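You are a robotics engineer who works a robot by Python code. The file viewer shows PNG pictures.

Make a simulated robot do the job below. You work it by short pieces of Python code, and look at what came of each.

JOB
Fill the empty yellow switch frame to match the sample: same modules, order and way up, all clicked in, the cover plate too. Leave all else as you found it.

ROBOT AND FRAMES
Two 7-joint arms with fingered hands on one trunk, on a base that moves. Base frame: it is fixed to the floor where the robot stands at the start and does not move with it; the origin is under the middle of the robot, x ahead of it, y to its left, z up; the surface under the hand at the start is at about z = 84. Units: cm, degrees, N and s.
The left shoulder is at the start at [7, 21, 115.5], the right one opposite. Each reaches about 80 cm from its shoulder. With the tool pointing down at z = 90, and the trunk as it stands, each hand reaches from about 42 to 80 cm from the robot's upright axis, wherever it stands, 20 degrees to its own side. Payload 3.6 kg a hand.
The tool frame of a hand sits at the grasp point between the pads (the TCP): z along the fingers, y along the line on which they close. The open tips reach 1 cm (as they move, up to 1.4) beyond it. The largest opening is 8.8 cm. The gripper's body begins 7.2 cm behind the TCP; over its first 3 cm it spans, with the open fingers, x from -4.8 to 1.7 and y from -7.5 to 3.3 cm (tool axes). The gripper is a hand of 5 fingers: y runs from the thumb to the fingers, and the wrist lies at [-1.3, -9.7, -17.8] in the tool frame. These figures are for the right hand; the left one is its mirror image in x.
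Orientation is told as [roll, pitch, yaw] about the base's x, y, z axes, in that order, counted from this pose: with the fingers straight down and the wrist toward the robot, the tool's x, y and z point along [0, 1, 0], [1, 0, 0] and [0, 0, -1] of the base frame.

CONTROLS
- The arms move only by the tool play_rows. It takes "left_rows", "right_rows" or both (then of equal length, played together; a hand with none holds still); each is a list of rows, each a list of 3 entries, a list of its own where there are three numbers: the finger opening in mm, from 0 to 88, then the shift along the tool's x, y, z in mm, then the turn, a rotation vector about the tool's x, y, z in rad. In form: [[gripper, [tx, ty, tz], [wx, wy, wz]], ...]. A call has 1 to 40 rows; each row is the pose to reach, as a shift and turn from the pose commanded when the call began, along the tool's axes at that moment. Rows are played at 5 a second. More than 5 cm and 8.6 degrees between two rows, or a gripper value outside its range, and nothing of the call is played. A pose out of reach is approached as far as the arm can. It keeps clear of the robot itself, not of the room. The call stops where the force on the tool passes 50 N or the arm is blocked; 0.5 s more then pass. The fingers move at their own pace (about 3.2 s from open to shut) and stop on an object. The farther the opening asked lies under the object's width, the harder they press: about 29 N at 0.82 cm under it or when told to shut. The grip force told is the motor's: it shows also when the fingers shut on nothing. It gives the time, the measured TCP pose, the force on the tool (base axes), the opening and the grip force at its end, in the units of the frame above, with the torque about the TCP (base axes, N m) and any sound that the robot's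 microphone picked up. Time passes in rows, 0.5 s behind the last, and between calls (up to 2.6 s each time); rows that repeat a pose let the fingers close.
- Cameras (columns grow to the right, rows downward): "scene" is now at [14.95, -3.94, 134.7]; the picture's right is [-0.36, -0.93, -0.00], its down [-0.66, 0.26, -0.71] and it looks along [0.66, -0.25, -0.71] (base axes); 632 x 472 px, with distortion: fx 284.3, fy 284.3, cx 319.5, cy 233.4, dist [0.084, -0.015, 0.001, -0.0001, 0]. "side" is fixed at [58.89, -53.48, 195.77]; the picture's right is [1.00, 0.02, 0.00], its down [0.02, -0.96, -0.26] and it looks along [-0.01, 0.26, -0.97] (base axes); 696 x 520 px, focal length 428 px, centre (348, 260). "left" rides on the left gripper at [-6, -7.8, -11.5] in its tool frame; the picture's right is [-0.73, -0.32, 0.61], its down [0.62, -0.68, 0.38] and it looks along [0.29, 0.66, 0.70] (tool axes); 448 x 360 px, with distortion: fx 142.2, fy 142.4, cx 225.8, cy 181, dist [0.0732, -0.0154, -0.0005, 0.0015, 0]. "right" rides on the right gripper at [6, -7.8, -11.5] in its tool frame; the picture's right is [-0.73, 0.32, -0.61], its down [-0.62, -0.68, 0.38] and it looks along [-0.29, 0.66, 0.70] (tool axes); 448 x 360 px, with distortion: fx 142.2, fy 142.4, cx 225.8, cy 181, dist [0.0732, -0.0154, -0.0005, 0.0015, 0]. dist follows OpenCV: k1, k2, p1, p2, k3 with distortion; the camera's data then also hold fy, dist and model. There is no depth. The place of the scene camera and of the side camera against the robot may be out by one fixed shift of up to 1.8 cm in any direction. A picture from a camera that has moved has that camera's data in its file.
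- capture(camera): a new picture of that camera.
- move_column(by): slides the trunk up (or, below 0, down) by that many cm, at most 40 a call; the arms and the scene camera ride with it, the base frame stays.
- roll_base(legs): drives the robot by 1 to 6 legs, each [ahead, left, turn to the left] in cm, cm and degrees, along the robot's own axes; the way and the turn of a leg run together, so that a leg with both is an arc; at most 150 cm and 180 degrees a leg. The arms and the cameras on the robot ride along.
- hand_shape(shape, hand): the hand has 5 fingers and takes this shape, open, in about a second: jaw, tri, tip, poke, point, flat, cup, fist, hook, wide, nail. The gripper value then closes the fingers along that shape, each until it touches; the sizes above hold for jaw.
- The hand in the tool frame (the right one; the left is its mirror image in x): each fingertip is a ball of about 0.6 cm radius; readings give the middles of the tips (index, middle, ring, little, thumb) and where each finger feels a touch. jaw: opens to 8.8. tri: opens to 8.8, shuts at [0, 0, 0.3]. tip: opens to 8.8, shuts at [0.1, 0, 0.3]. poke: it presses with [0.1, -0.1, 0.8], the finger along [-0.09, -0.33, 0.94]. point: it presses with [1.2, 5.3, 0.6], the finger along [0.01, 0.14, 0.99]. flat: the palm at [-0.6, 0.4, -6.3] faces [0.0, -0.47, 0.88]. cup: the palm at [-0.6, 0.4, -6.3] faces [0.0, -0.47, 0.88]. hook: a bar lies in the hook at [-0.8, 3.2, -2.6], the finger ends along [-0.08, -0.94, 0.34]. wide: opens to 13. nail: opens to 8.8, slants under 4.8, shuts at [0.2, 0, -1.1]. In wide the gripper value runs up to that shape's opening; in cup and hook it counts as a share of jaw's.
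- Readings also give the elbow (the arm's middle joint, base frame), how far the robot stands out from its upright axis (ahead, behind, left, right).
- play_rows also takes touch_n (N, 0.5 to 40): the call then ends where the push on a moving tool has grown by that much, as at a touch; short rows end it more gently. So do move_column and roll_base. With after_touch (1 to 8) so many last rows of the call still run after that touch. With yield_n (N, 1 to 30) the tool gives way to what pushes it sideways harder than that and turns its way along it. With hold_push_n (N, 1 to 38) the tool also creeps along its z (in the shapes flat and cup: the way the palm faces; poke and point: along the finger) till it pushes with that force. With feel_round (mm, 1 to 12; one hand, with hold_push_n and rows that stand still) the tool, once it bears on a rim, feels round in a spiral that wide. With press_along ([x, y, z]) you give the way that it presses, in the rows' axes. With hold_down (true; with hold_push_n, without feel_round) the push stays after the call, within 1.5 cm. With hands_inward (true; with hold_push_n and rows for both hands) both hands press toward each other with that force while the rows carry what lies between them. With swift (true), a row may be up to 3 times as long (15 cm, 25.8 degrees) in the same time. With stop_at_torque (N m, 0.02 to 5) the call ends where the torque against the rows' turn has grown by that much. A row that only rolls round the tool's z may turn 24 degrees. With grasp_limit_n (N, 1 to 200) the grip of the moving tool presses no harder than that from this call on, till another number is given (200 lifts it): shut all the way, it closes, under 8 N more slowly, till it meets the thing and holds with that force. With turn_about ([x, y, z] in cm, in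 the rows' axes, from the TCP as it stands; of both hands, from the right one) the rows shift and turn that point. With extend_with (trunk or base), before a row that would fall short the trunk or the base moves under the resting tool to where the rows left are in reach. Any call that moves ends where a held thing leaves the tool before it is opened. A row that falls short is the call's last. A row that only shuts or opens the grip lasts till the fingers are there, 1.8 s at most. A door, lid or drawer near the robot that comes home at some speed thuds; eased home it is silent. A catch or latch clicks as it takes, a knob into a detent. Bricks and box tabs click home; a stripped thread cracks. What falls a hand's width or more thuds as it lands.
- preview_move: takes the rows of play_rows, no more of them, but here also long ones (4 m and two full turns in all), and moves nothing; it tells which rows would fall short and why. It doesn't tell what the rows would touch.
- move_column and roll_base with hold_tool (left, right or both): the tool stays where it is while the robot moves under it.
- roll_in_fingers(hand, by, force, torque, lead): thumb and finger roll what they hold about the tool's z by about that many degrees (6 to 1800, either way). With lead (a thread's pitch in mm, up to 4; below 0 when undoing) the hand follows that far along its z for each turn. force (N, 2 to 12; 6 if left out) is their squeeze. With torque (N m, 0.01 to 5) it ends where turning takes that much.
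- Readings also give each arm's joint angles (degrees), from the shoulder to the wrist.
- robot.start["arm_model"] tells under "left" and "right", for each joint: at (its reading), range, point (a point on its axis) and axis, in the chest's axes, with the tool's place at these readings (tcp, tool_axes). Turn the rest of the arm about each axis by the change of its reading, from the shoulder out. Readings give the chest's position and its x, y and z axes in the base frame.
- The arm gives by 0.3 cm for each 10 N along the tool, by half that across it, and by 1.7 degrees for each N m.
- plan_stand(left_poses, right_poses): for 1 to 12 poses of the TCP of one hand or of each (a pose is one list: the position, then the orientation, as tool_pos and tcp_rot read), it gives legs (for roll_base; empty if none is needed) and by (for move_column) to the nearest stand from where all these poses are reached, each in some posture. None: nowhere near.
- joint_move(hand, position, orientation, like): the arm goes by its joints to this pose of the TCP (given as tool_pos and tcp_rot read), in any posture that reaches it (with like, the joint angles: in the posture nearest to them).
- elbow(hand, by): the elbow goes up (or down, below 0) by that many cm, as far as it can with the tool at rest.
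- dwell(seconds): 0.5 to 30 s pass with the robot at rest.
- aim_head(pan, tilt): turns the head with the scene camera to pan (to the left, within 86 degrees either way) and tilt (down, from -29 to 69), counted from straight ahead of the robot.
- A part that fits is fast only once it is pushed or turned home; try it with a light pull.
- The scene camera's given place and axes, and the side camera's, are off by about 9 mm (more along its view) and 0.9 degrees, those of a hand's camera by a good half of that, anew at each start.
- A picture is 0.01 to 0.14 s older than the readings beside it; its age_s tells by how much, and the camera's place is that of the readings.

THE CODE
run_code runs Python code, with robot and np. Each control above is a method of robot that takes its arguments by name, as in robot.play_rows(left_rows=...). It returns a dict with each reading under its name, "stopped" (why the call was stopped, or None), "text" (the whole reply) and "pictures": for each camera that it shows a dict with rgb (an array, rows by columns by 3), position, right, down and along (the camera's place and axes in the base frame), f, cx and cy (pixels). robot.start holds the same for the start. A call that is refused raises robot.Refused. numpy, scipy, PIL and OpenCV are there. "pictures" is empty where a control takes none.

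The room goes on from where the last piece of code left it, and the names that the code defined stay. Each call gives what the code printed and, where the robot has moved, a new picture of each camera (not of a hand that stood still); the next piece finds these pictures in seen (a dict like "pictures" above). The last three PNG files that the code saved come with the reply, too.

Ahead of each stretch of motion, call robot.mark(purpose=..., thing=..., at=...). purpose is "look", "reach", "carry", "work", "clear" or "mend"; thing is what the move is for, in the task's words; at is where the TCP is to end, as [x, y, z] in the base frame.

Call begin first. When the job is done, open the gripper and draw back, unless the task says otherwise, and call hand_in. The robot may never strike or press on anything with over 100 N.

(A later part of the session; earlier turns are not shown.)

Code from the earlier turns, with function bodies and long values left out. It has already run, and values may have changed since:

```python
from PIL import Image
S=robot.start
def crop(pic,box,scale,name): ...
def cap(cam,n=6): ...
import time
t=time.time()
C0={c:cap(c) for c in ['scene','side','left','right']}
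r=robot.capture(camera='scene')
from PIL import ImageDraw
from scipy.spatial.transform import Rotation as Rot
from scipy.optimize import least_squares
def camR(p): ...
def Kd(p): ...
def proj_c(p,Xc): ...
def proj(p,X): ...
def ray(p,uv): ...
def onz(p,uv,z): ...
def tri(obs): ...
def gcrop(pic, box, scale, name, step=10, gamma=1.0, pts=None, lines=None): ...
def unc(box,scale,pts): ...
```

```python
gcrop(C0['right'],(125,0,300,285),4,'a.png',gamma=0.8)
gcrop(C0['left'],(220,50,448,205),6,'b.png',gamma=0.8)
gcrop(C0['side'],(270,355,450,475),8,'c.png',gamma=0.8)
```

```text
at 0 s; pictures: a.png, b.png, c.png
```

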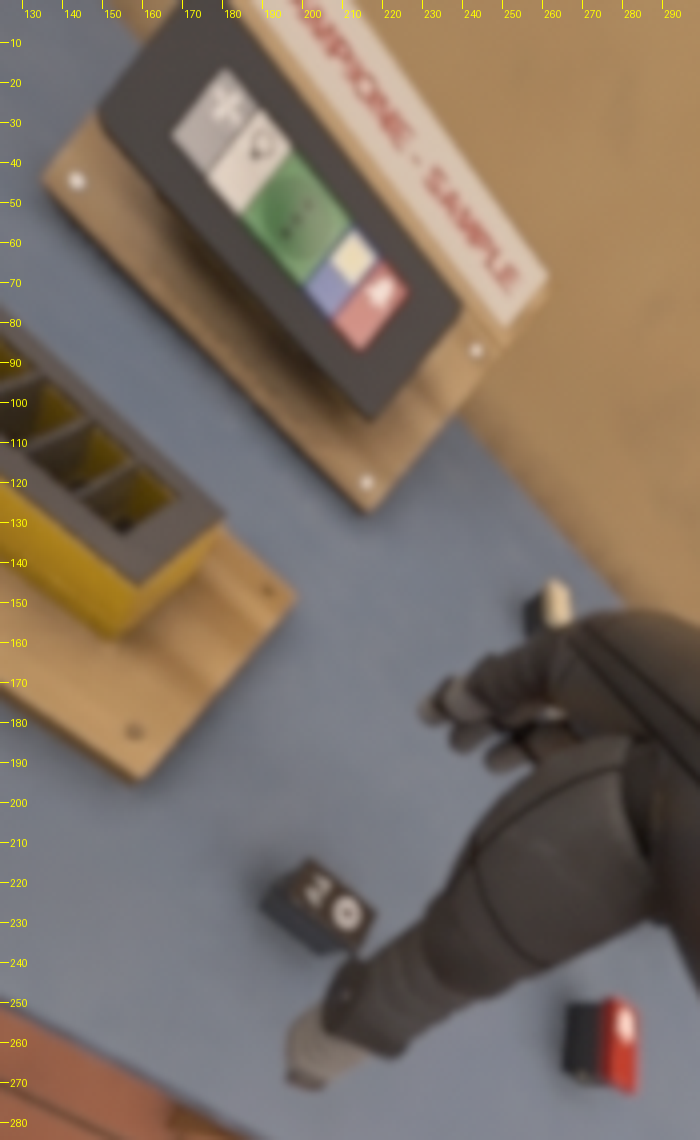

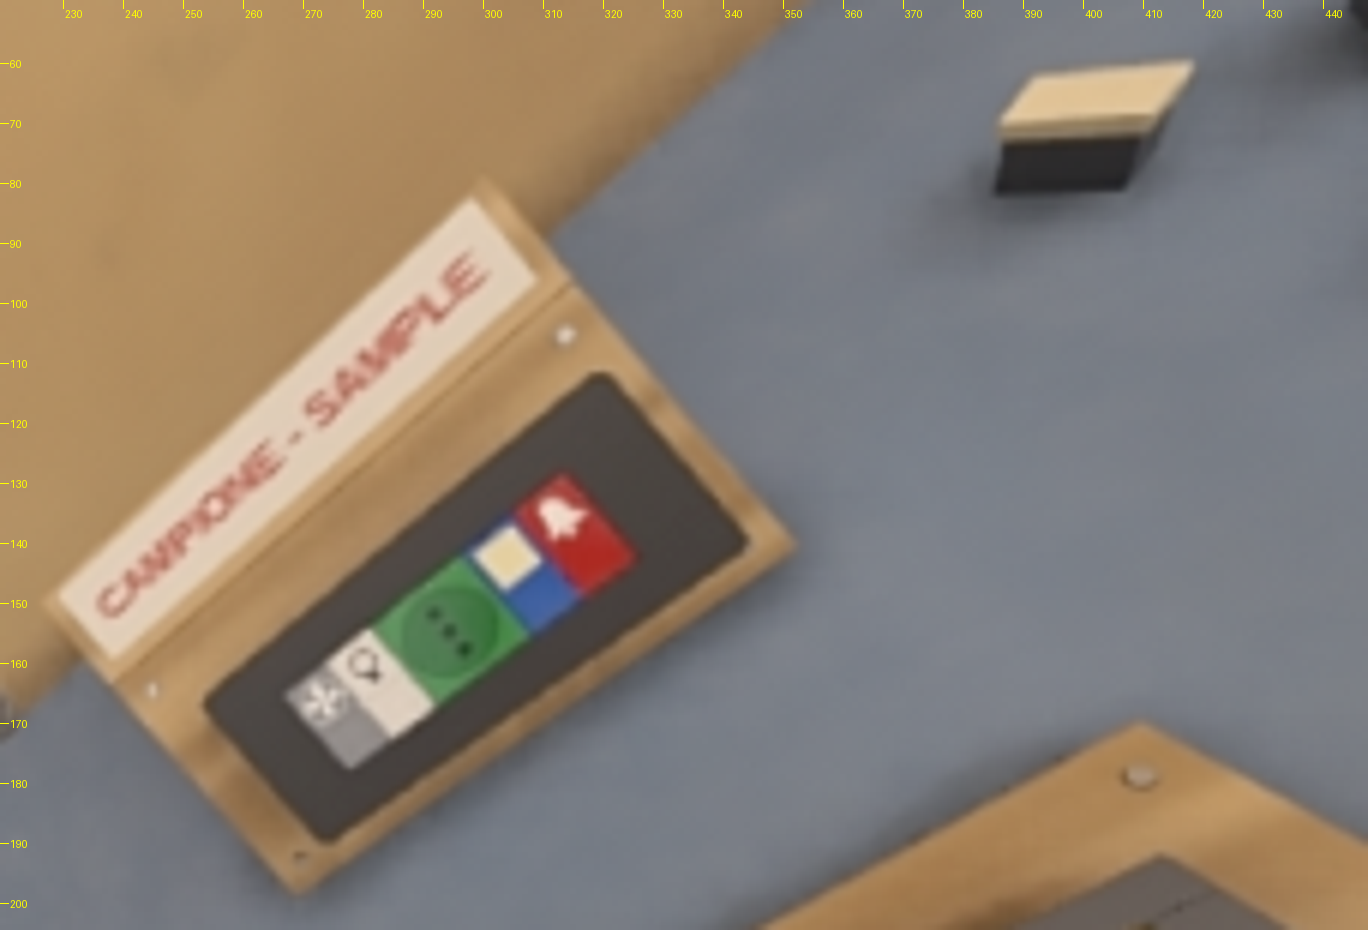

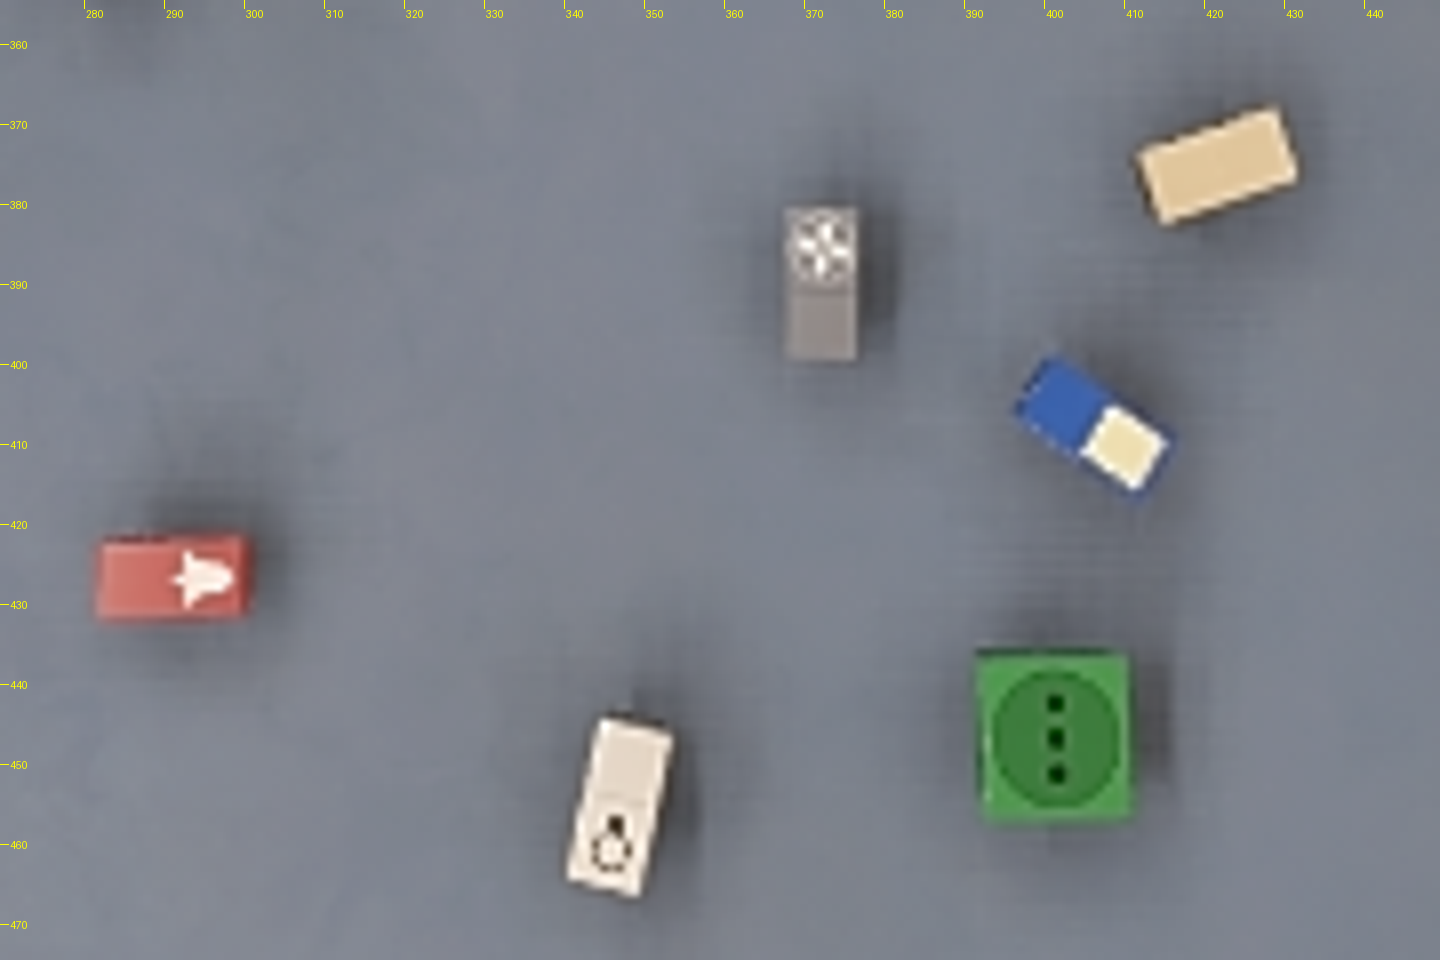

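```python
gcrop(C0['scene'],(375,158,465,210),15,'a.png',gamma=0.6)
gcrop(C0['scene'],(420,215,530,285),12,'b.png',gamma=0.6)
gcrop(C0['side'],(380,200,430,295),12,'c.png',gamma=0.8)
```

```text
at 0 s; pictures: a.png, b.png, c.png
```

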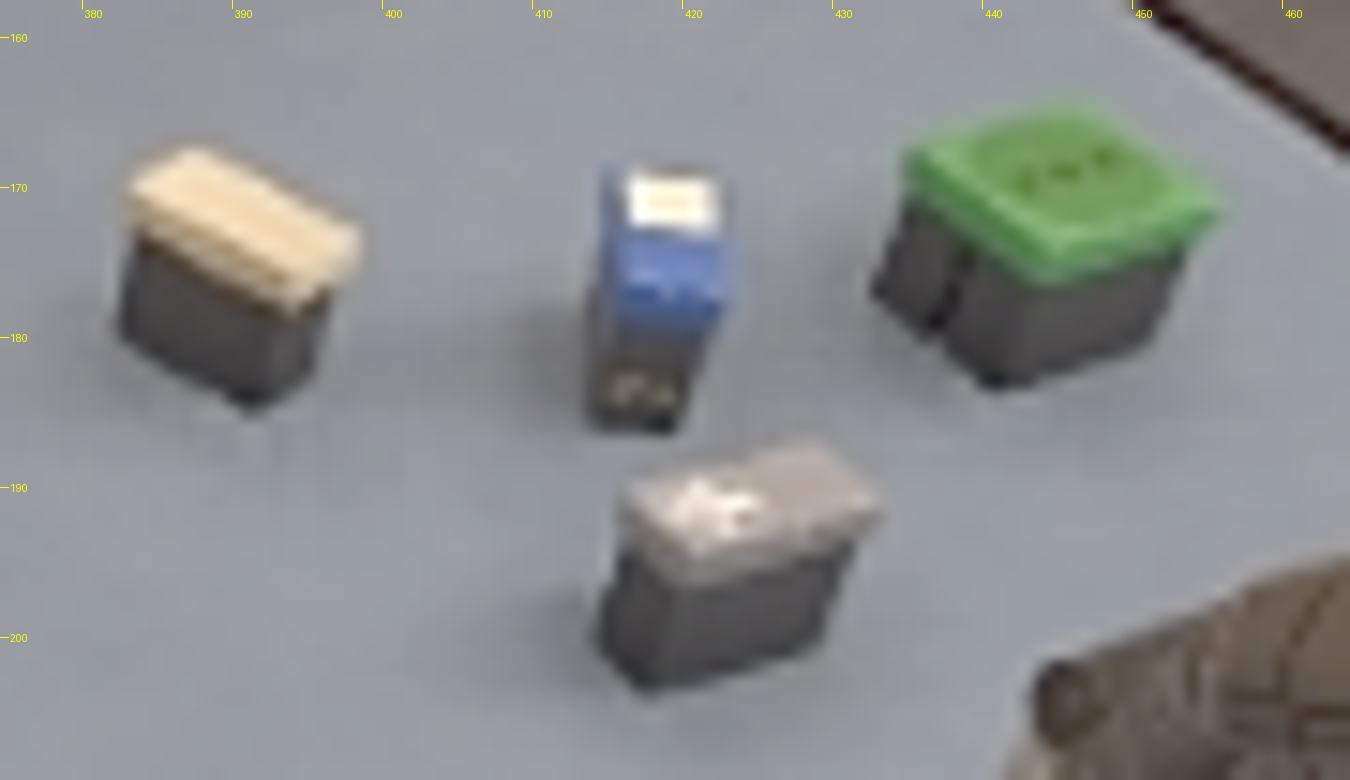

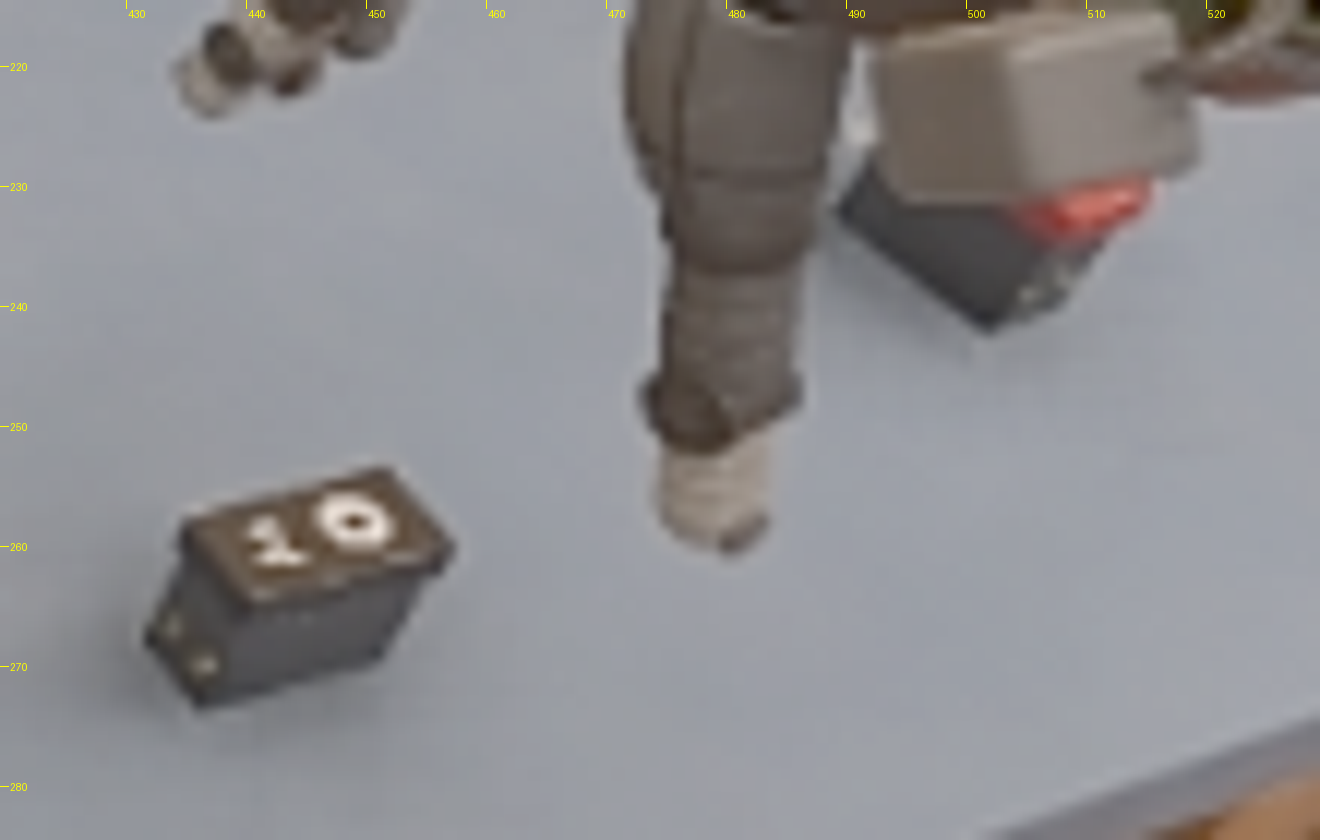

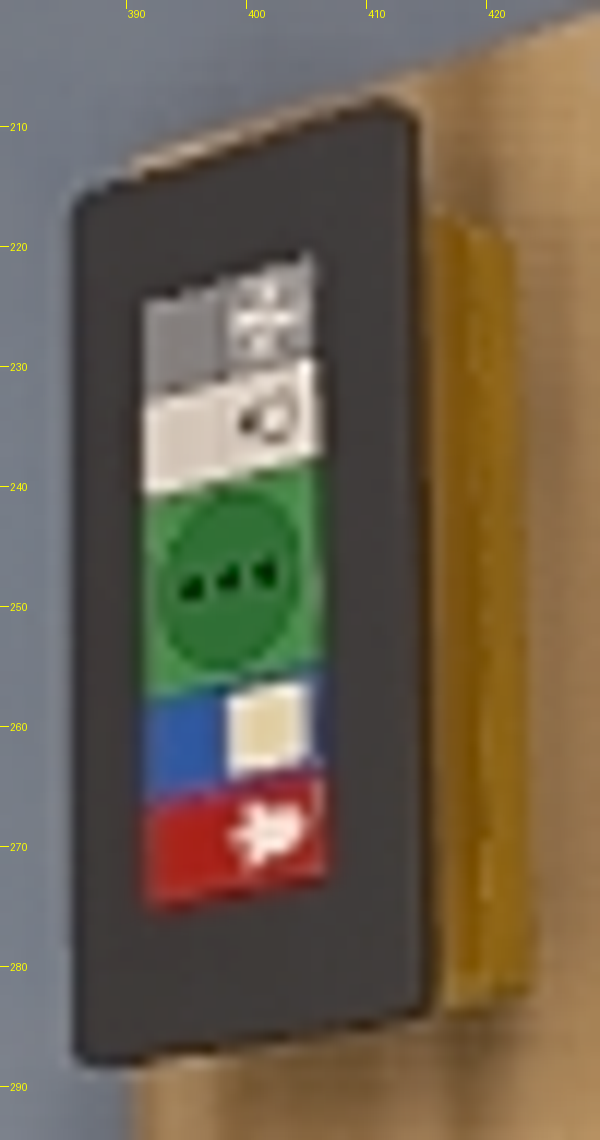

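```python
PAR={}   # name -> [value, prior mean, prior sigma]
def par(n,v,s=None):
    v=np.atleast_1d(np.array(v,float)); 
    PAR[n]=[v.copy(),v.copy(),None if s is None else np.broadcast_to(np.array(s,float),v.shape).copy()]
PICS={}; OBS=[]
def addpic(n,cam,p,s=(0.03,0.05)):
    p=dict(p); p['R0']=camR(p); p['pos0']=np.array(p['position'],float); p['cam']=cam; PICS[n]=p
    par('pic_'+n,np.zeros(6),[s[0]]*3+[s[1]]*3)
for c,s in [('scene',(1.2,0.7)),('side',(1.2,0.7)),('left',(0.35,0.4)),('right',(0.35,0.4))]:
    par('cam_'+c,np.zeros(6),[s[0]]*3+[s[1]]*3)
    addpic(c+'0',c,C0[c])
def V(): return {k:v[0] for k,v in PAR.items()}
def corr(p,q=None,n=None,cam=None):
    q=q or V()
    cam=cam or p['cam']
    R0=p['R0'] if 'R0' in p else camR(p); pos0=p['pos0'] if 'pos0' in p else np.array(p['position'],float)
    d=q['cam_'+cam].copy()
    if n is not None: d=d+q['pic_'+n]
    o=dict(p); o['R']=R0@Rot.from_rotvec(np.radians(d[3:])).as_matrix(); o['position']=pos0+R0@d[:3]; o['R0']=R0;o['pos0']=pos0;o['cam']=cam
    return o
def CP(n): return corr(PICS[n],None,n)
def Rz(a):
    a=np.radians(a);c,s=np.cos(a),np.sin(a);return np.array([[c,-s,0],[s,c,0],[0,0,1]])
SG={'FL':(1,1),'FR':(1,-1),'NR':(-1,-1),'NL':(-1,1)}
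par('table',84,0.5)
par('frame',[51,-23,-1]); par('ftop',89); par('fout',[3.2,8.3]); par('fin',[2,6.6]); par('board',[7.5,13]); par('bz',85.2); par('screw',[6.2,11.7,0.1],[9,9,0.05])
par('cover',[49,6,0]); par('cz',87); par('cin',[2.3,6.8])
par('face',[2.25,1.11]); par('mh',3.2); par('body',[1.9,0.9])
MODS={'grey':[65,-57,90],'white':[58,-72,-100],'green':[72,-70,90],'blue':[73,-61,-35],'red':[45,-65,2],'beige':[77,-53,20],'tv':[42,-44,-90]}
for k,v in MODS.items(): par('m_'+k,v); par('dh_'+k,0,0.15)
def PT(q,name):
    t=name.split(':')
    if t[0]=='free': return q[name]
    if t[0] in('fout','fin','board','screw','boardb'):
        s=SG[t[1]]; f=q['frame']
        d=q['board' if t[0]=='boardb' else t[0]]
        z={'fout':q['ftop'][0],'fin':q['ftop'][0],'board':q['bz'][0],'boardb':q['table'][0],'screw':q['bz'][0]+q['screw'][2]}[t[0]]
        return np.array([f[0],f[1],z])+Rz(f[2])@[s[0]*d[0],s[1]*d[1],0]
    if t[0]=='cin':
        s=SG[t[1]]; f=q['cover']; d=q['cin']
        return np.array([f[0],f[1],q['cz'][0]])+Rz(f[2])@[s[0]*d[0],s[1]*d[1],0]
    if t[0] in('top','bot'):
        f=q['m_'+t[1]]; s=SG[t[2]] if t[2] in SG else (0,0); d=q['face' if t[0]=='top' else 'body'].copy()
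        if t[1]=='green': d[1]+=1.125
        z=q['table'][0]+(q['mh'][0]+q['dh_'+t[1]][0] if t[0]=='top' else 0)
        return np.array([f[0],f[1],z])+Rz(f[2])@[s[0]*d[0],s[1]*d[1],0]
    return EXTRA[t[0]](q,t)
EXTRA={}
def ob(pic,box,scale,d,sig=0.4):
    for n,xy in d.items():
        OBS.append((pic,n,np.array(unc(box,scale,[xy])[0]),sig))
def four(pre,**k): return {pre+':'+a:b for a,b in k.items()}
b=(265,222)
ob('scene0',b,9,{**four('fout',FL=(298,282),FR=(901,106),NR=(1033,286),NL=(390,489)),**four('fin',FL=(385,297),FR=(868,156),NR=(940,268),NL=(442,424)),**four('board',FL=(78,347),FR=(961,89),NR=(1262,484),NL=(258,838)),**four('screw',FL=(149,370),FR=(939,135),NR=(1178,455),NL=(298,757)),**four('boardb',NL=(265,873),NR=(1250,516))})
ob('side0',(275,200),10,{**four('fout',NL=(311,210),FL=(560,218),FR=(540,827),NR=(281,822)),**four('fin',NL=(357,272),FL=(510,278),FR=(489,760),NR=(332,756)),**four('board',NL=(183,109),FL=(722,121),FR=(702,1050),NR=(128,1040)),**four('screw',NL=(233,156),FL=(669,163),FR=(646,991),NR=(185,981))})
ob('right0',(0,20),6,{**four('fout',NL=(222,166),FL=(537,141),FR=(1092,652),NR=(957,756)),**four('fin',NL=(383,233),FL=(566,213),FR=(1018,628),NR=(935,686)),**four('board',FR=(1197,772),NR=(960,1048)),**four('screw',FR=(1151,765),NR=(951,977))},0.5)
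ob('left0',(285,160),8,{**four('fout',FL=(289,634),FR=(1029,257),NL=(534,932)),**four('fin',FL=(398,654),FR=(1011,352),NR=(1268,523),NL=(555,832)),**four('board',FL=(72,599),FR=(1002,78),NL=(505,1213)),**four('screw',FL=(141,618),FR=(1000,154),NL=(504,1111))})
ob('scene0',(230,120),6,four('free',sTL=(139,340),sTR=(625,240),sBR=(689,489),sBL=(212,608),mTL=(290,373),mTR=(585,310),mBR=(609,413),mBL=(319,480)))
ob('side0',(270,180),6,four('free',sTL=(969,153),sTR=(986,688),sBR=(751,720)))
ob('side0',(380,200),12,four('free',mTL=(314,256),mTR=(328,876),mBR=(146,912),mBL=(143,301)))
ob('right0',(125,0),4,four('free',sBL=(77,180),sBR=(367,482),sTR=(476,350),mTL=(225,68),mTR=(408,291),mBR=(360,351),mBL=(171,134)),0.5)
ob('left0',(220,50),6,four('free',sTL=(152,690),sTR=(566,335),sBL=(300,856),mTL=(284,693),mTR=(565,471),mBR=(637,560),mBL=(351,770)))
ob('scene0',(125,275),9,four('cin',FL=(291,457),FR=(970,231),NR=(1008,407),NL=(290,660)))
ob('left0',(215,262),10,four('cin',FL=(208,492),FR=(625,283),NR=(750,546),NL=(280,751)))
b=(270,355)
ob('side0',b,8,{**four('top:beige',NL=(1137,152),FL=(1275,106),FR=(1299,178),NR=(1163,226)),
 **four('top:grey',FL=(785,207),FR=(857,207),NR=(858,361),NL=(786,361)),
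 **four('top:blue',NL=(1054,352),FL=(1178,440),FR=(1138,503),NR=(1012,413)),
 **four('top:green',FL=(976,654),FR=(1128,654),NR=(1135,821),NL=(981,821)),'top:green:C':(1056,738),
 **four('top:white',NR=(600,716),NL=(674,734),FL=(640,897),FR=(566,878)),
 **four('top:red',NL=(97,541),FL=(250,538),FR=(248,617),NR=(94,620))})
ob('left0',(220,50),6,{**four('top:beige',FL=(1000,121),FR=(1033,76),NR=(1194,61),NL=(1153,114)),**four('bot:beige',FL=(994,195),NL=(1126,190))})
ob('scene0',(375,158),15,{**four('top:beige',FL=(128,182),FR=(196,146),NR=(364,235),NL=(297,275)),**four('bot:beige',FL=(117,332),NL=(252,413),NR=(312,375)),
 **four('top:grey',FR=(622,488),NR=(822,442),NL=(884,500),FL=(688,550)),**four('bot:grey',FR=(595,640),FL=(642,696),NL=(818,648)),
 **four('top:green',FR=(905,150),NR=(1078,102),NL=(1225,198),FL=(1045,250)),'top:green:C':(1066,172),**four('bot:green',FR=(870,292),FL=(993,394),NL=(1150,345)),
 **four('bot:blue',NL=(588,433),NR=(680,434)),**four('top:blue',FL=(612,167),FR=(724,170),NR=(730,287),NL=(615,285))},0.6)
ob('scene0',(420,215),12,{**four('top:tv',NL=(182,520),FL=(388,466),FR=(457,545),NR=(247,603)),**four('bot:tv',NL=(143,638),NR=(198,711),FR=(381,659)),**four('bot:red',FL=(836,210),NL=(988,335),NR=(1058,305))},0.5)
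ob('right0',(125,0),4,{**four('top:tv',NL=(310,858),FL=(378,912)),**four('bot:tv',NR=(261,907),FR=(322,955)),**four('bot:red',NL=(563,1077),FL=(567,1003)),**four('top:red',NR=(637,1094),FR=(638,1006))},0.8)
ob('side0',(260,320),6,four('top:tv',FR=(102,178),FL=(156,181)),0.6)
def initfree():
    for n in set(o[1] for o in OBS if o[1].startswith('free') and o[1] not in PAR):
        par(n,tri([(CP(o[0]),o[2]) for o in OBS if o[1]==n])[0])
XRES=[]
def solve(verbose=True,free=None):
    initfree()
    keys=[k for k in PAR if free is None or k in free]; idx={};i=0
    for k in keys: idx[k]=slice(i,i+len(PAR[k][0])); i+=len(PAR[k][0])
    x0=np.concatenate([PAR[k][0] for k in keys]); base=V()
    byp={}
    for o in OBS: byp.setdefault(o[0],[]).append(o)
    def res(x,det=False):
        q=dict(base); q.update({k:x[idx[k]] for k in keys}); out=[]; D=[]; cache={}
        for n,os_ in byp.items():
            p=corr(PICS[n],q,n)
            for o in os_:
                if o[1] not in cache: cache[o[1]]=PT(q,o[1])
            e=proj(p,np.array([cache[o[1]] for o in os_]))-np.array([o[2] for o in os_])
            out.append((e/np.array([o[3] for o in os_])[:,None]).ravel()); D+= [(n,o[1],ee) for o,ee in zip(os_,e)]
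        for k in keys:
            if PAR[k][2] is not None: out.append((q[k]-PAR[k][1])/PAR[k][2])
        for f in XRES: out.append(np.atleast_1d(f(q)))
        return D if det else np.concatenate(out)
    s=least_squares(res,x0,loss='soft_l1',f_scale=2,max_nfev=25)
    cov=np.linalg.pinv(s.jac.T@s.jac); sd=np.sqrt(np.diag(cov))
    for k in keys: PAR[k][0]=s.x[idx[k]].copy()
    if verbose:
        for k in keys:
            if not k.startswith(('pic_','free')): print(k,np.round(PAR[k][0],2),'+-',np.round(sd[idx[k]],2))
        D=res(s.x,True)
        for n in byp: print(n,'rms',np.round(np.sqrt(np.mean([d[2]@d[2] for d in D if d[0]==n])/2),2),end='; ')
        print([(d[0],d[1],np.round(d[2],1).tolist()) for d in D if np.abs(d[2]).max()>1.0])
np.set_printoptions(suppress=True,linewidth=160)
t=time.time(); solve(); print(time.time()-t)
```

```text
cam_scene [-0.69 -1.01 -1.87  0.27  0.93  0.39] +- [0.34 0.3  0.42 0.14 0.23 0.21]
cam_side [ 0.25 -0.36 -0.27 -0.01  0.09  0.05] +- [0.62 0.52 0.78 0.24 0.3  0.27]
cam_left [ 0.2   0.42  0.14 -0.45  0.28  0.33] +- [0.29 0.3  0.24 0.22 0.21 0.21]
cam_right [ 0.31 -0.06  0.11  0.42 -0.03  0.03] +- [0.28 0.27 0.25 0.23 0.21 0.21]
table [84.17] +- [0.35]
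frame [ 50.58 -22.31  -0.12] +- [0.29 0.28 0.27]
ftop [90.54] +- [0.31]
fout [3.29 8.14] +- [0.03 0.07]
fin [1.99 6.44] +- [0.03 0.06]
board [ 7.47 12.94] +- [0.07 0.11]
bz [85.62] +- [0.35]
screw [ 6.01 11.48  0.1 ] +- [0.06 0.1  0.04]
cover [47.66  7.64 -0.13] +- [0.33 0.41 0.35]
cz [87.01] +- [0.35]
cin [2.25 6.64] +- [0.03 0.07]
face [2.23 1.08] +- [0.03 0.02]
mh [3.57] +- [0.09]
body [1.98 0.88] +- [0.04 0.04]
m_grey [ 65.21 -56.3   90.25] +- [0.38 0.4  1.02]
dh_grey [0.01] +- [0.1]
m_white [  59.41  -71.02 -101.62] +- [0.39 0.49 1.1 ]
dh_white [0.01] +- [0.15]
m_green [ 72.13 -68.9   91.3 ] +- [0.44 0.49 0.81]
dh_green [-0.02] +- [0.1]
m_blue [ 73.41 -60.26 -33.55] +- [0.44 0.44 0.99]
dh_blue [0.06] +- [0.11]
m_red [ 45.99 -65.09   2.46] +- [0.33 0.44 0.98]
dh_red [0.01] +- [0.12]
m_beige [ 77.32 -52.61  18.36] +- [0.45 0.4  0.73]
dh_beige [0.06] +- [0.09]
m_tv [ 42.53 -45.04 -93.27] +- [0.29 0.32 0.97]
dh_tv [-0.13] +- [0.11]
scene0 rms 0.2; side0 rms 0.18; right0 rms 0.42; left0 rms 0.2; [('right0', 'fin:FL', [-1.1, 0.0]), ('right0', 'top:tv:NL', [-0.1, -1.0]), ('right0', 'bot:red:NL', [-0.3, -1.5])]
2.8931217193603516
at 0 s; pictures: none, as the robot has not moved
```

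```python
par('board',[7.5,13],0.03); par('screw',[6,11.5,0.1],[0.03,0.03,0.05]); solve(False)
q=V()
for k in ['table','frame','ftop','fout','fin','cover','cz','cin','face','mh','body']: print(k,np.round(q[k],2))
sd=CP('side0'); sc=CP('scene0')
print('table corners',[np.round(onz(sd,uv,q['table'][0]),1) for uv in [(243,491),(503,497),(475,81),(300,78)]])
print('cover outer',[np.round(onz(sc,uv,q['cz'][0]),2) for uv in unc((125,275),9,[(126,414),(1093,107),(1174,448),(96,850)])])
print('leg foot',np.round(onz(sc,(444,373),0),1),np.round(onz(sc,(470,362),0),1))
R0T=np.array([[0,1,0],[1,0,0],[0,0,-1]],float).T
def RT(rpy): return Rot.from_euler('xyz',rpy,degrees=True).as_matrix()@R0T
def rpy(R): return Rot.from_matrix(R@R0T.T).as_euler('xyz',degrees=True)
poses=[[q['m_'+k][0],q['m_'+k][1],87.6,0,0,q['m_'+k][2]] for k in ['grey','white','green','blue','red']]+[[50.6,-16.8,91.3,0,0,0],[50.6,-27.8,91.3,0,0,0],[50.6,-16.8,97,0,0,0]]
poses=[[float(a) for a in p] for p in poses]
r=robot.plan_stand(right_poses=poses); print(r['text'])
r=robot.plan_stand(right_poses=poses,left_poses=[[47.7,7.6,87,0,0,0],[50.6,-22.3,91.3,0,0,0]]); print(r['text'])
```

```text
table [84.08]
frame [ 50.61 -22.3   -0.12]
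ftop [90.46]
fout [3.29 8.17]
fin [1.99 6.46]
cover [47.68  7.72 -0.13]
cz [86.92]
cin [2.26 6.66]
face [2.23 1.09]
mh [3.58]
body [1.99 0.88]
table corners [array([ 35. , -80.1,  84.1]), array([ 96.5, -80.1,  84.1]), array([96.4, 34.8, 84.1]), array([42.8, 34.7, 84.1])]
cover outer [array([52.23, 17.42, 86.92]), array([52.17, -2.08, 86.92]), array([43.18, -1.95, 86.92]), array([43.11, 17.45, 86.92])]
leg foot [ 39. -74.   0.] [ 38.7 -88.3   0. ]
legs: [[15.0, -37.5, 0.0], [0.0, 0.0, 15.0]]
by: 10.0
legs: [[15.0, -37.5, 0.0], [0.0, 0.0, 15.0]]
by: 10.0
at 0 s; pictures: scene, side
```

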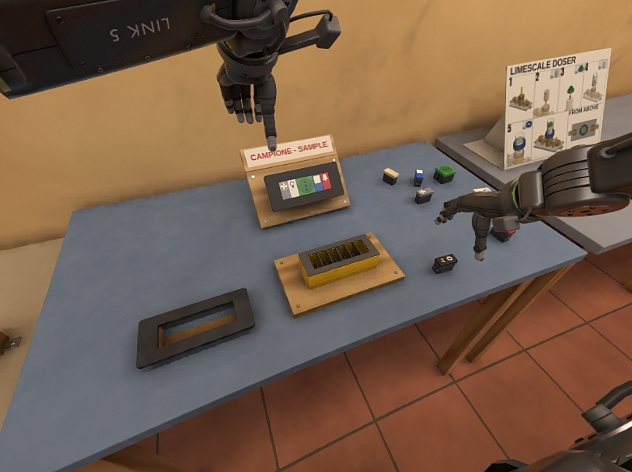

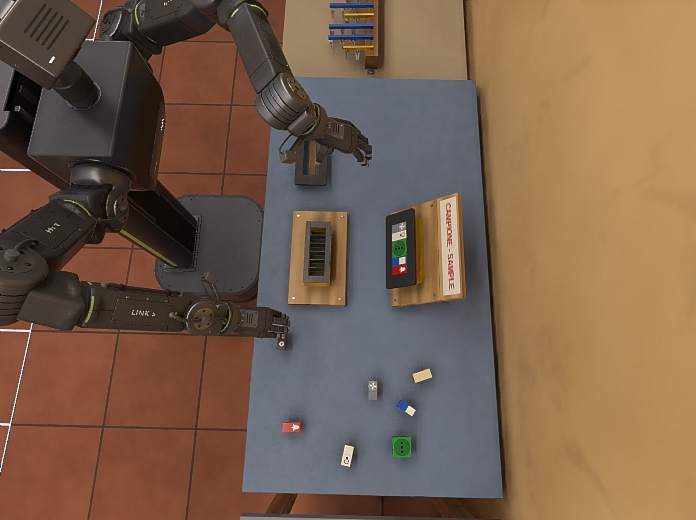

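```python
AM=S['arm_model']
def fk(side,qj):
    m=AM[side]; R=np.eye(3); t=np.zeros(3); pts=[]
    for i in range(7):
        a=np.array(m['axis'][i]); a=a/np.linalg.norm(a); p=np.array(m['point'][i])
        pts.append(R@p+t)
        Ri=Rot.from_rotvec(a*np.radians(qj[i]-m['at'][i])).as_matrix()
        t=R@(p-Ri@p)+t; R=R@Ri
    return R@np.array(m['tcp'])+t, R@np.array(m['tool_axes']).T, np.array(pts)
def ik(side,pos,R,stand,q0,wreg=0.002,cent=0.0):
    # stand = x,y,heading,chest z
    Rc=Rz(stand[2]); pc=np.array([stand[0]+0.2,stand[1],stand[3]])
    p=Rc.T@(np.array(pos)-pc); Rl=Rc.T@R
    rg=np.array(AM[side]['range']); mid=rg.mean(1); half=(rg[:,1]-rg[:,0])/2
    def f(qj):
        a,b,_=fk(side,qj)
        return np.concatenate([a-p,30*Rot.from_matrix(b@Rl.T).as_rotvec(),wreg*(qj-q0),cent*((qj-mid)/half)**5])
    s=least_squares(f,np.clip(q0,rg[:,0]+.1,rg[:,1]-.1),bounds=(rg[:,0],rg[:,1]),max_nfev=60)
    e=np.linalg.norm(s.fun[:6]); pts=fk(side,s.x)[2]@Rc.T+pc
    return s.x,e,np.min(half-np.abs(s.x-mid)),pts
names=['grey','white','green','blue','red','s1','s6','s1up']
seeds=[np.array([40,60,-40,70,30,0,30.]),np.array(AM['right']['at']),np.array([70,30,-70,60,-60,40,90.])]
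for stand in [(15,-37.5,15,125.6),(19,-40,0,125.6),(17,-42,8,125.6),(17,-42,8,132),(19,-40,10,130)]:
    print(stand)
    for n,p in zip(names,poses):
        best=max([ik('right',p[:3],RT(p[3:]),stand,s,0.0002,0.3) for s in seeds],key=lambda r:r[2]-50*r[1])
        print('  ',n,np.round(best[0]),round(best[1],2),round(best[2]),'elbow',np.round(best[3][3]))
```

```text
(15, -37.5, 15, 125.6)
   grey [ 54.  71. -82.  92. -64.  47. 105.] 0.0 34 elbow [ 45. -80. 118.]
   white [ 102.   64. -147.  110.   68.  -81.  169.] 0.06 0 elbow [ 48. -78. 126.]
   green [  69.   64. -102.   55.  -37.   65.   72.] 0.0 16 elbow [ 48. -78. 120.]
   blue [  77.   60. -112.  100.   36.  -68.  112.] 0.0 13 elbow [ 50. -76. 121.]
   red [ 14.  99. -87. 142. -25. -54. 118.] 0.01 2 elbow [ 35. -86. 128.]
   s1 [  99.  -18. -128.   98.   64.  -75.  141.] 0.01 5 elbow [ 52. -37. 128.]
   s6 [ 105.   -7. -136.  121.   54.  -74.  155.] 0.01 7 elbow [ 54. -43. 131.]
   s1up [ 110.  -17. -125.  103.   72.  -73.  140.] 0.01 6 elbow [ 51. -38. 134.]
(19, -40, 0, 125.6)
   grey [ 64.  51. -90.  92. -72.  48. 115.] 0.0 33 elbow [ 45. -83. 116.]
   white [ 100.   37. -146.  108. -103.   77.   -5.] 0.01 1 elbow [ 52. -78. 128.]
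   green [  74.   47. -103.   59.  -44.   62.   81.] 0.0 19 elbow [ 48. -81. 119.]
   blue [  84.   36. -121.   97.   41.  -69.  117.] 0.0 12 elbow [ 52. -77. 122.]
   red [ 22.  83. -85. 144. -11. -59.  93.] 0.42 0 elbow [ 29. -91. 120.]
   s1 [  83.  -23. -116.   91.   50.  -81.  125.] 3.59 0 elbow [ 53. -46. 121.]
   s6 [  99.  -22. -127.  111.   56.  -78.  145.] 0.02 1 elbow [ 54. -47. 128.]
   s1up [  95.  -23. -112.   96.   60.  -81.  126.] 3.53 0 elbow [ 53. -46. 127.]
(17, -42, 8, 125.6)
   grey [ 60.  58. -87.  94. -73.  46. 117.] 0.0 35 elbow [ 46. -84. 117.]
   white [ 101.   45. -147.  110. -104.   78.   -3.] 0.01 0 elbow [ 52. -79. 128.]
   green [ 70.  56. -99.  64. -46.  60.  83.] 0.0 21 elbow [ 48. -83. 119.]
   blue [  85.   43. -121.   99.   41.  -70.  120.] 0.0 11 elbow [ 53. -77. 122.]
   red [ 23.  85. -90. 144. -15. -63. 102.] 0.98 0 elbow [ 33. -91. 121.]
   s1 [  86.  -23. -118.   86.   56.  -81.  128.] 1.62 0 elbow [ 52. -44. 123.]
   s6 [ 101.  -18. -129.  110.   59.  -76.  147.] 0.01 5 elbow [ 53. -46. 129.]
   s1up [  98.  -23. -115.   91.   66.  -81.  128.] 1.43 0 elbow [ 52. -44. 128.]
(17, -42, 8, 132)
   grey [ 51.  53. -84.  85. -73.  43. 109.] 0.0 38 elbow [ 46. -82. 119.]
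   white [  87.   43. -141.  100. -109.   76.   -2.] 0.01 5 elbow [ 53. -78. 129.]
   green [ 62.  49. -97.  50. -42.  59.  74.] 0.0 22 elbow [ 49. -80. 121.]
   blue [  70.   40. -113.   89.   33.  -68.  118.] 0.0 13 elbow [ 52. -76. 123.]
   red [-20.  73. -48. 134. -19. -58.  94.] 0.0 10 elbow [ 29. -90. 121.]
   s1 [  72.  -23. -120.   76.   45.  -81.  124.] 1.3 0 elbow [ 50. -44. 122.]
   s6 [  87.  -17. -133.  102.   49.  -78.  145.] 0.01 3 elbow [ 54. -47. 129.]
   s1up [  85.  -23. -119.   85.   55.  -81.  128.] 1.62 0 elbow [ 52. -44. 128.]
(19, -40, 10, 130)
   grey [ 49.  62. -82.  94. -73.  42. 111.] 0.0 39 elbow [ 47. -82. 119.]
   white [  91.   52. -144.  109. -113.   78.   -1.] 0.01 3 elbow [ 53. -79. 128.]
   green [ 61.  60. -95.  62. -45.  58.  77.] 0.0 23 elbow [ 49. -81. 121.]
   blue [  74.   49. -115.   99.   32.  -70.  121.] 0.0 11 elbow [ 54. -77. 123.]
   red [-16.  84. -60. 138. -27. -60. 109.] 0.01 6 elbow [ 35. -89. 124.]
   s1 [  82.  -23. -125.   88.   53.  -81.  135.] 1.06 0 elbow [ 53. -41. 125.]
   s6 [  94.  -17. -135.  111.   52.  -78.  154.] 0.02 3 elbow [ 56. -43. 130.]
   s1up [  94.  -23. -121.   94.   62.  -81.  136.] 1.03 0 elbow [ 54. -41. 131.]
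at 0 s; pictures: none, as the robot has not moved
```

```python
def rod(a,th):
    K=np.array([[0,-a[2],a[1]],[a[2],0,-a[0]],[-a[1],a[0],0]])
    return np.eye(3)+np.sin(th)[:,None,None]*K+(1-np.cos(th))[:,None,None]*(K@K)
def fkb(side,Q):
    m=AM[side]; N=len(Q); R=np.tile(np.eye(3),(N,1,1)); t=np.zeros((N,3)); P=[];A=[]
    for i in range(7):
        a=np.array(m['axis'][i]); a=a/np.linalg.norm(a); p=np.array(m['point'][i])
        P.append(R@p+t); A.append(R@a)
        Ri=rod(a,np.radians(Q[:,i]-m['at'][i]))
        t=np.einsum('nij,nj->ni',R,p-Ri@p)+t; R=R@Ri
    return R@np.array(m['tcp'])+t,R@np.array(m['tool_axes']).T,np.stack(P,1),np.stack(A,1)
def ikb(side,p,Rl,Q,it=45):
    rg=np.array(AM[side]['range']); mid=rg.mean(1); half=(rg[:,1]-rg[:,0])/2; Q=Q.copy()
    for k in range(it):
        x,R,P,A=fkb(side,Q)
        e=np.concatenate([p-x,30*Rot.from_matrix(Rl@R.transpose(0,2,1)).as_rotvec()],1)
        J=np.concatenate([np.cross(A,x[:,None]-P),30*A],2).transpose(0,2,1)
        Jp=J.transpose(0,2,1)@np.linalg.inv(J@J.transpose(0,2,1)+1.0*np.eye(6))
        mg=half-np.abs(Q-mid); g=-np.sign(Q-mid)*np.exp(-(mg-mg.min(1,keepdims=True))/5)*(8 if k<it-15 else 2 if k<it-4 else 0)
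        d=np.degrees(np.einsum('nij,nj->ni',Jp,e)); d*=np.minimum(1,25/(np.abs(d).max(1,keepdims=True)+1e-9))
        Q=np.clip(Q+d+g-np.einsum('nij,nj->ni',Jp@J,g),rg[:,0],rg[:,1])
    return Q,np.linalg.norm(e,axis=1),(half-np.abs(Q-mid)).min(1)
def margins(side,stands,pose,seeds):
    stands=np.array(stands,float); Rc=np.array([Rz(h) for h in stands[:,2]])
    p=np.einsum('nji,nj->ni',Rc,np.array(pose[:3])-stands[:,[0,1,3]]); Rl=Rc.transpose(0,2,1)@RT(pose[3:])
    best=np.full(len(stands),-99.); BQ=np.zeros((len(stands),7))
    for s in seeds:
        Q,e,m=ikb(side,p,Rl,np.tile(s,(len(stands),1)).astype(float)); m=np.where(e>0.15,-e,m)
        u=m>best; best[u]=m[u]; BQ[u]=Q[u]
    return best,BQ
stands=np.array([(x,y,h,z) for x in (10,13,16,19) for y in (-30,-34,-38,-42) for h in (0,10,20,30) for z in (122,127,132,137)],float)
t=time.time()
M=np.array([margins('right',stands,p,[np.array([70,50,-100,90,0,-40,110.]),np.array([70,50,-100,90,-70,50,70.])])[0] for p in poses]).T
print(time.time()-t,names)
for i in np.argsort(-M.min(1))[:14]: print(stands[i],np.round(M[i]))
```

```text
1.4647045135498047 ['grey', 'white', 'green', 'blue', 'red', 's1', 's6', 's1up']
[ 13. -42.  20. 137.] [46. 10.  9. 24. 20.  7.  7.  6.]
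[ 10. -42.  30. 132.] [45.  6. 16. 23. 13. 10.  6. 11.]
[ 13. -38.  20. 132.] [42.  6. 13. 22. 14.  8.  6.  9.]
[ 10. -42.  20. 132.] [41.  6.  5. 24. 14.  9.  9.  9.]
[ 13. -42.  20. 132.] [45.  5. 21. 20. 12.  6.  8.  6.]
[ 13. -42.  30. 132.] [49.  5. 24. 19. 12.  9.  5. 10.]
[ 16. -38.  20. 132.] [45.  5. 22. 19. 13.  6.  4.  6.]
[ 13. -42.  30. 137.] [50. 11. 19. 24. 14.  8.  4.  9.]
[ 16. -42.  20. 137.] [49.  9. 25. 20. 16.  4.  5.  4.]
[ 16. -42.  20. 132.] [48.  4. 28. 17. 10.  4.  6.  3.]
[ 16. -42.  30. 132.] [48.  4. 30. 16.  8.  7.  3.  9.]
[ 16. -34.  10. 132.] [38.  6.  3. 23. 16.  5.  5.  4.]
[ 16. -38.  20. 137.] [47. 10. 16. 23. 22.  6.  3.  6.]
[ 13. -38.  10. 127.] [36.  3. 11. 20.  6.  4. 10.  4.]
at 0 s; pictures: none, as the robot has not moved
```

```python
stands=np.array([(x,y,h,z) for x in (4,7,10,13,16) for y in (-22,-26,-30,-34,-38,-42) for h in (0,10,20,30) for z in (116,122,127,132,137,140)],float)
sds=[np.array([70,50,-100,90,0,-40,110.]),np.array([70,50,-100,90,-70,50,70.])]
slotv={'grey':5.5,'white':3.3,'green':0,'blue':-3.3,'red':-5.5}
MM={}
for k in slotv:
    m=q['m_'+k]
    ps=[[m[0],m[1],87.6,0,0,m[2]],[m[0],m[1],93,0,0,m[2]],[50.6,-22.3+slotv[k],91.3,0,0,0],[50.6,-22.3+slotv[k],96,0,0,0]]
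    MM[k]=np.min([margins('right',stands,p,sds)[0] for p in ps],0)
MM['cover']=np.min([margins('left',stands,p,[np.array(AM['left']['at']),np.array([70,50,-100,90,0,40,-110.])])[0] for p in [[47.7,7.7,86,0,0,0],[47.7,7.7,94,0,0,0],[50.6,-22.3,90,0,0,0],[50.6,-22.3,94,0,0,0]]],0)
order=['red','blue','green','white','grey','cover']
A=np.array([MM[k] for k in order]).T
for sub in [[0,1],[0,1,2],[2],[2,3,4],[3,4,5],[0,1,2,3,4],[0,1,2,3,4,5]]:
    print([order[i] for i in sub])
    for i in np.argsort(-A[:,sub].min(1))[:5]: print('  ',stands[i],np.round(A[i]))
```

```text
['red', 'blue']
   [  4. -26.   0. 116.] [ 19.  19. -11.   0.  -2.  15.]
   [  4. -22.   0. 116.] [ 18.  18. -13.   1.  -7.  11.]
   [  4. -30.   0. 122.] [ 17.  18. -10.   2.  -0.  16.]
   [  4. -26.   0. 122.] [ 17.  17. -11.   3.  -3.  12.]
   [  4. -22.   0. 122.] [ 16.  17. -13.   5.  -3.   8.]
['red', 'blue', 'green']
   [ 13. -42.  20. 137.] [ 7.  7.  8.  5.  6. -4.]
   [ 16. -42.  20. 137.] [ 5.  5.  6.  4.  4. -6.]
   [ 13. -38.  20. 132.] [ 5.  7.  8. -0.  8.  2.]
   [ 16. -42.  20. 140.] [ 4.  5.  6.  5.  4. -7.]
   [ 10. -42.  20. 132.] [ 4. 10.  5.  1.  9.  3.]
['green']
   [ 10. -42.  20. 122.] [-11.  12.  13. -11.   9.  11.]
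   [ 16. -42.  30. 116.] [-21.  -5.  12.   1.  11.   6.]
   [ 13. -38.  20. 122.] [-11.  11.  12. -15.  10.  15.]
   [ 10. -42.  20. 127.] [-4. 11. 11. -4.  9. 10.]
   [ 13. -42.  20. 116.] [-21.   6.  11. -27.   7.   6.]
['green', 'white', 'grey']
   [ 16. -38.  30. 116.] [-13.  -2.   9.  12.  14.  14.]
   [ 16. -42.  30. 140.] [ 2.  4.  5.  6.  7. -5.]
   [ 13. -42.  20. 137.] [ 7.  7.  8.  5.  6. -4.]
   [ 13. -42.  30. 137.] [ 4.  5.  7.  4.  8. -1.]
   [ 16. -42.  20. 140.] [ 4.  5.  6.  5.  4. -7.]
['white', 'grey', 'cover']
   [ 16. -34.  30. 116.] [-6. -1.  4. 12. 14. 15.]
   [ 13. -34.  30. 116.] [-5.  2. -1. 12. 13. 22.]
   [ 16. -38.  30. 116.] [-13.  -2.   9.  12.  14.  14.]
   [  4. -34.  30. 137.] [ 6.  7. -8. 10. 11. 14.]
   [ 10. -34.  30. 116.] [-3.  5. -2. 10. 12. 25.]
['red', 'blue', 'green', 'white', 'grey']
   [ 13. -42.  20. 137.] [ 7.  7.  8.  5.  6. -4.]
   [ 13. -42.  30. 137.] [ 4.  5.  7.  4.  8. -1.]
   [ 16. -42.  20. 140.] [ 4.  5.  6.  5.  4. -7.]
   [ 16. -42.  20. 137.] [ 5.  5.  6.  4.  4. -6.]
   [ 16. -38.  20. 137.] [ 3.  4.  5.  4.  6. -4.]
['red', 'blue', 'green', 'white', 'grey', 'cover']
   [ 10. -42.  20. 132.] [ 4. 10.  5.  1.  9.  3.]
   [ 13. -34.  30. 127.] [ 0.  2.  5.  0.  8. 14.]
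   [ 16. -34.  10. 132.] [ 5.  6.  3.  1.  4. -0.]
   [ 13. -34.  30. 132.] [-0.  1.  3.  2.  7.  8.]
   [ 13. -38.  20. 132.] [ 5.  7.  8. -0.  8.  2.]
at 0 s; pictures: none, as the robot has not moved
```

```python
LAST=S
def upd(r,show='right'):
    global LAST
    LAST=r
    for h in ([show] if isinstance(show,str) else show):
        print(h,'pos',r[h+'_tool_pos'],'rot',r[h+'_tcp_rot'],'F',r[h+'_ft_force'],'T',r[h+'_torque'],'w',r[h+'_width'],'g',r[h+'_grasp_force'],'q',r[h+'_joint angles'])
    known=set(S.keys())
    print('t',r['time'],'stopped',r['stopped'],{k:v for k,v in r.items() if k not in known})
    ex=[l for l in r['text'].split('\n') if l.split(':')[0] not in r]
    if ex: print(ex)
    return r
def pose(h): return np.array(LAST[h+'_tool_pos'],float),RT(LAST[h+'_tcp_rot'])
robot.mark(purpose='reach',thing='red bell module',at=[43.4,-66.9,98.8])
r=upd(robot.roll_base(legs=[[4,-26,0]],hold_tool='left'),['left','right'])
r=upd(robot.hand_shape(shape='tri',hand='right'))
print(r['text'])
```

```text
left pos [56.56, -10.55, 117.18] rot [0.1, 0.1, 0.0] F [0.3, 0.6, 0.1] T [-0.01, -0.01, -0.01] w 8.77 g 0.1 q [125.4, 44.5, -98.7, 105.3, -93.7, 80.9, -118.9]
right pos [43.47, -66.88, 98.9] rot [0.1, 0.1, 0.0] F [-0.5, 0.7, 0.7] T [-0.01, -0.01, -0.01] w 8.78 g 0.0 q [-1.9, 142.2, -34.4, 129.2, 61.9, -2.4, 68.9]
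t 6.0 stopped None {}
right pos [43.49, -66.91, 98.88] rot [0.1, 0.1, 0.0] F [-0.8, 1.2, 0.5] T [0.01, 0.0, -0.03] w 8.64 g 0.1 q [-1.9, 142.2, -34.4, 129.2, 61.9, -2.4, 68.9]
t 6.9 stopped None {}
time: 6.9
left_tool_pos: [56.59, -10.59, 117.17]
left_tcp_rot: [0.1, 0.1, 0.0]
left_ft_force: [0.3, 0.8, 0.2]
left_torque: [0.0, -0.03, -0.01]
left_width: 8.77
left_grasp_force: 0.1
left_shape: jaw
left_fingertips: [[-0.51, 4.87, 0.16], [0.94, 5.01, 0.35], [2.25, 5.0, -0.02], [3.56, 4.88, -1.56], [0.0, -4.96, 0.11]]
left_joint angles: [125.4, 44.4, -98.7, 105.2, -93.7, 80.9, -118.9]
left_elbow: [30.49, 14.44, 129.0]
right_tool_pos: [43.49, -66.91, 98.88]
right_tcp_rot: [0.1, 0.1, 0.0]
right_ft_force: [-0.8, 1.2, 0.5]
right_torque: [0.01, 0.0, -0.03]
right_width: 8.64
right_grasp_force: 0.1
right_shape: tri
right_fingertips: [[0.69, 4.88, 0.28], [-0.7, 4.99, 0.27], [-2.01, -0.61, -4.42], [-3.0, -0.88, -4.69], [-0.01, -4.99, 0.07]]
right_joint angles: [-1.9, 142.2, -34.4, 129.2, 61.9, -2.4, 68.9]
right_elbow: [14.14, -67.24, 138.91]
trunk travel left (down, up): [-69.1, 24.9]
robot x, y, heading: [4.04, -26.11, -0.2]
stands out: [59.1, 26.7, 47.2, 49.1]
chest position: [4.27, -26.15, 115.5]
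chest axes: [[1.0, -0.0007, -0.0021], [0.0007, 1.0, 0.0005], [0.0021, -0.0005, 1.0]]
head pan, tilt: [-21.1, 44.9]
at 7 s; pictures: scene, right, side
```

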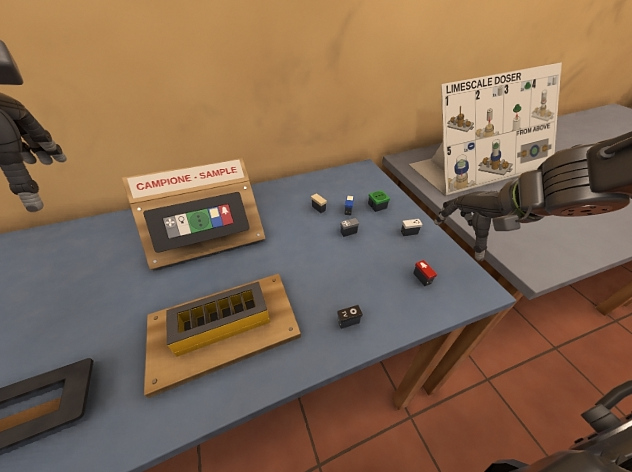

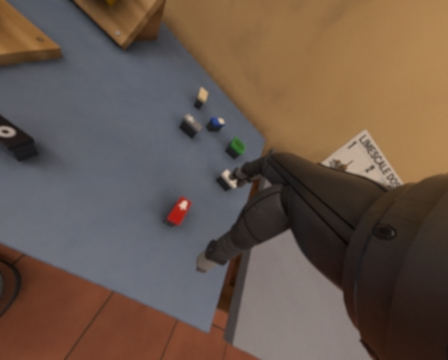

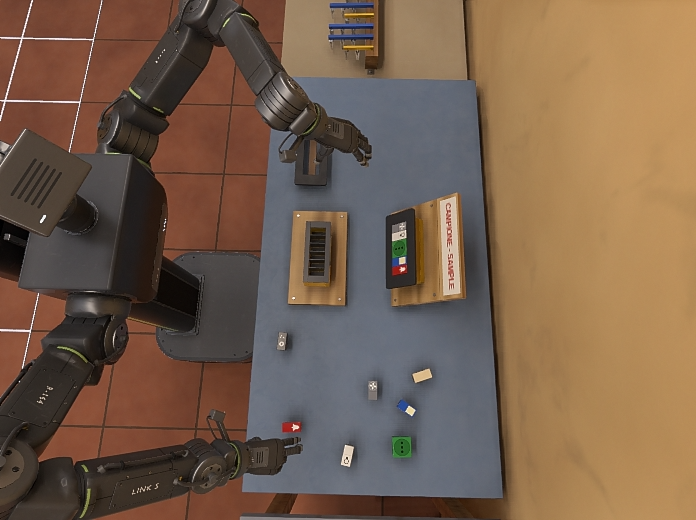

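```python
def snap(n,cam,k=4):
    addpic(n,cam,cap(cam,k),(0.05,0.08)); return CP(n)
def loop(pre,q): return np.array([PT(q,pre+':'+c) for c in ['FL','FR','NR','NL','FL']])
ONTABLE=list(MODS)
def modelpts(q=None):
    q=q or V(); N=[a+':'+c for a in ['fout','fin','board','screw','cin']+['top:'+k for k in ONTABLE]+['bot:'+k for k in ONTABLE] for c in SG]+[k for k in q if k.startswith('free')]
    return N,np.array([PT(q,n) for n in N])
def vis(p,X):
    Xc=(X-p['position'])@p['R']; return (Xc[:,2]>0)&(np.hypot(Xc[:,0],Xc[:,1])<2.0*Xc[:,2])
def over(n,box,scale,name,gamma=0.7,extra=None,lines=None,model=True):
    p=CP(n); X=modelpts()[1] if model else np.zeros((0,3))
    if extra is not None: X=np.vstack([X,extra])
    L=None if lines is None else [proj(p,l) for l in lines]
    gcrop(p,box,scale,name,gamma=gamma,pts=proj(p,X[vis(p,X)]) if len(X) else None,lines=L)
def tips(h,r=None):
    r=r or LAST; return np.array(r[h+'_tool_pos'])+np.array(r[h+'_fingertips'])@RT(r[h+'_tcp_rot']).T
snap('scene1','scene'); snap('right1','right'); snap('side1','side'); snap('left1','left')
over('scene1',(135,260,315,400),7,'a.png')
over('scene1',(300,180,500,335),7,'b.png',extra=tips('right'))
over('right1',(150,80,270,280),7,'c.png',extra=tips('right'))
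```

```text
at 7 s; pictures: a.png, b.png, c.png
```

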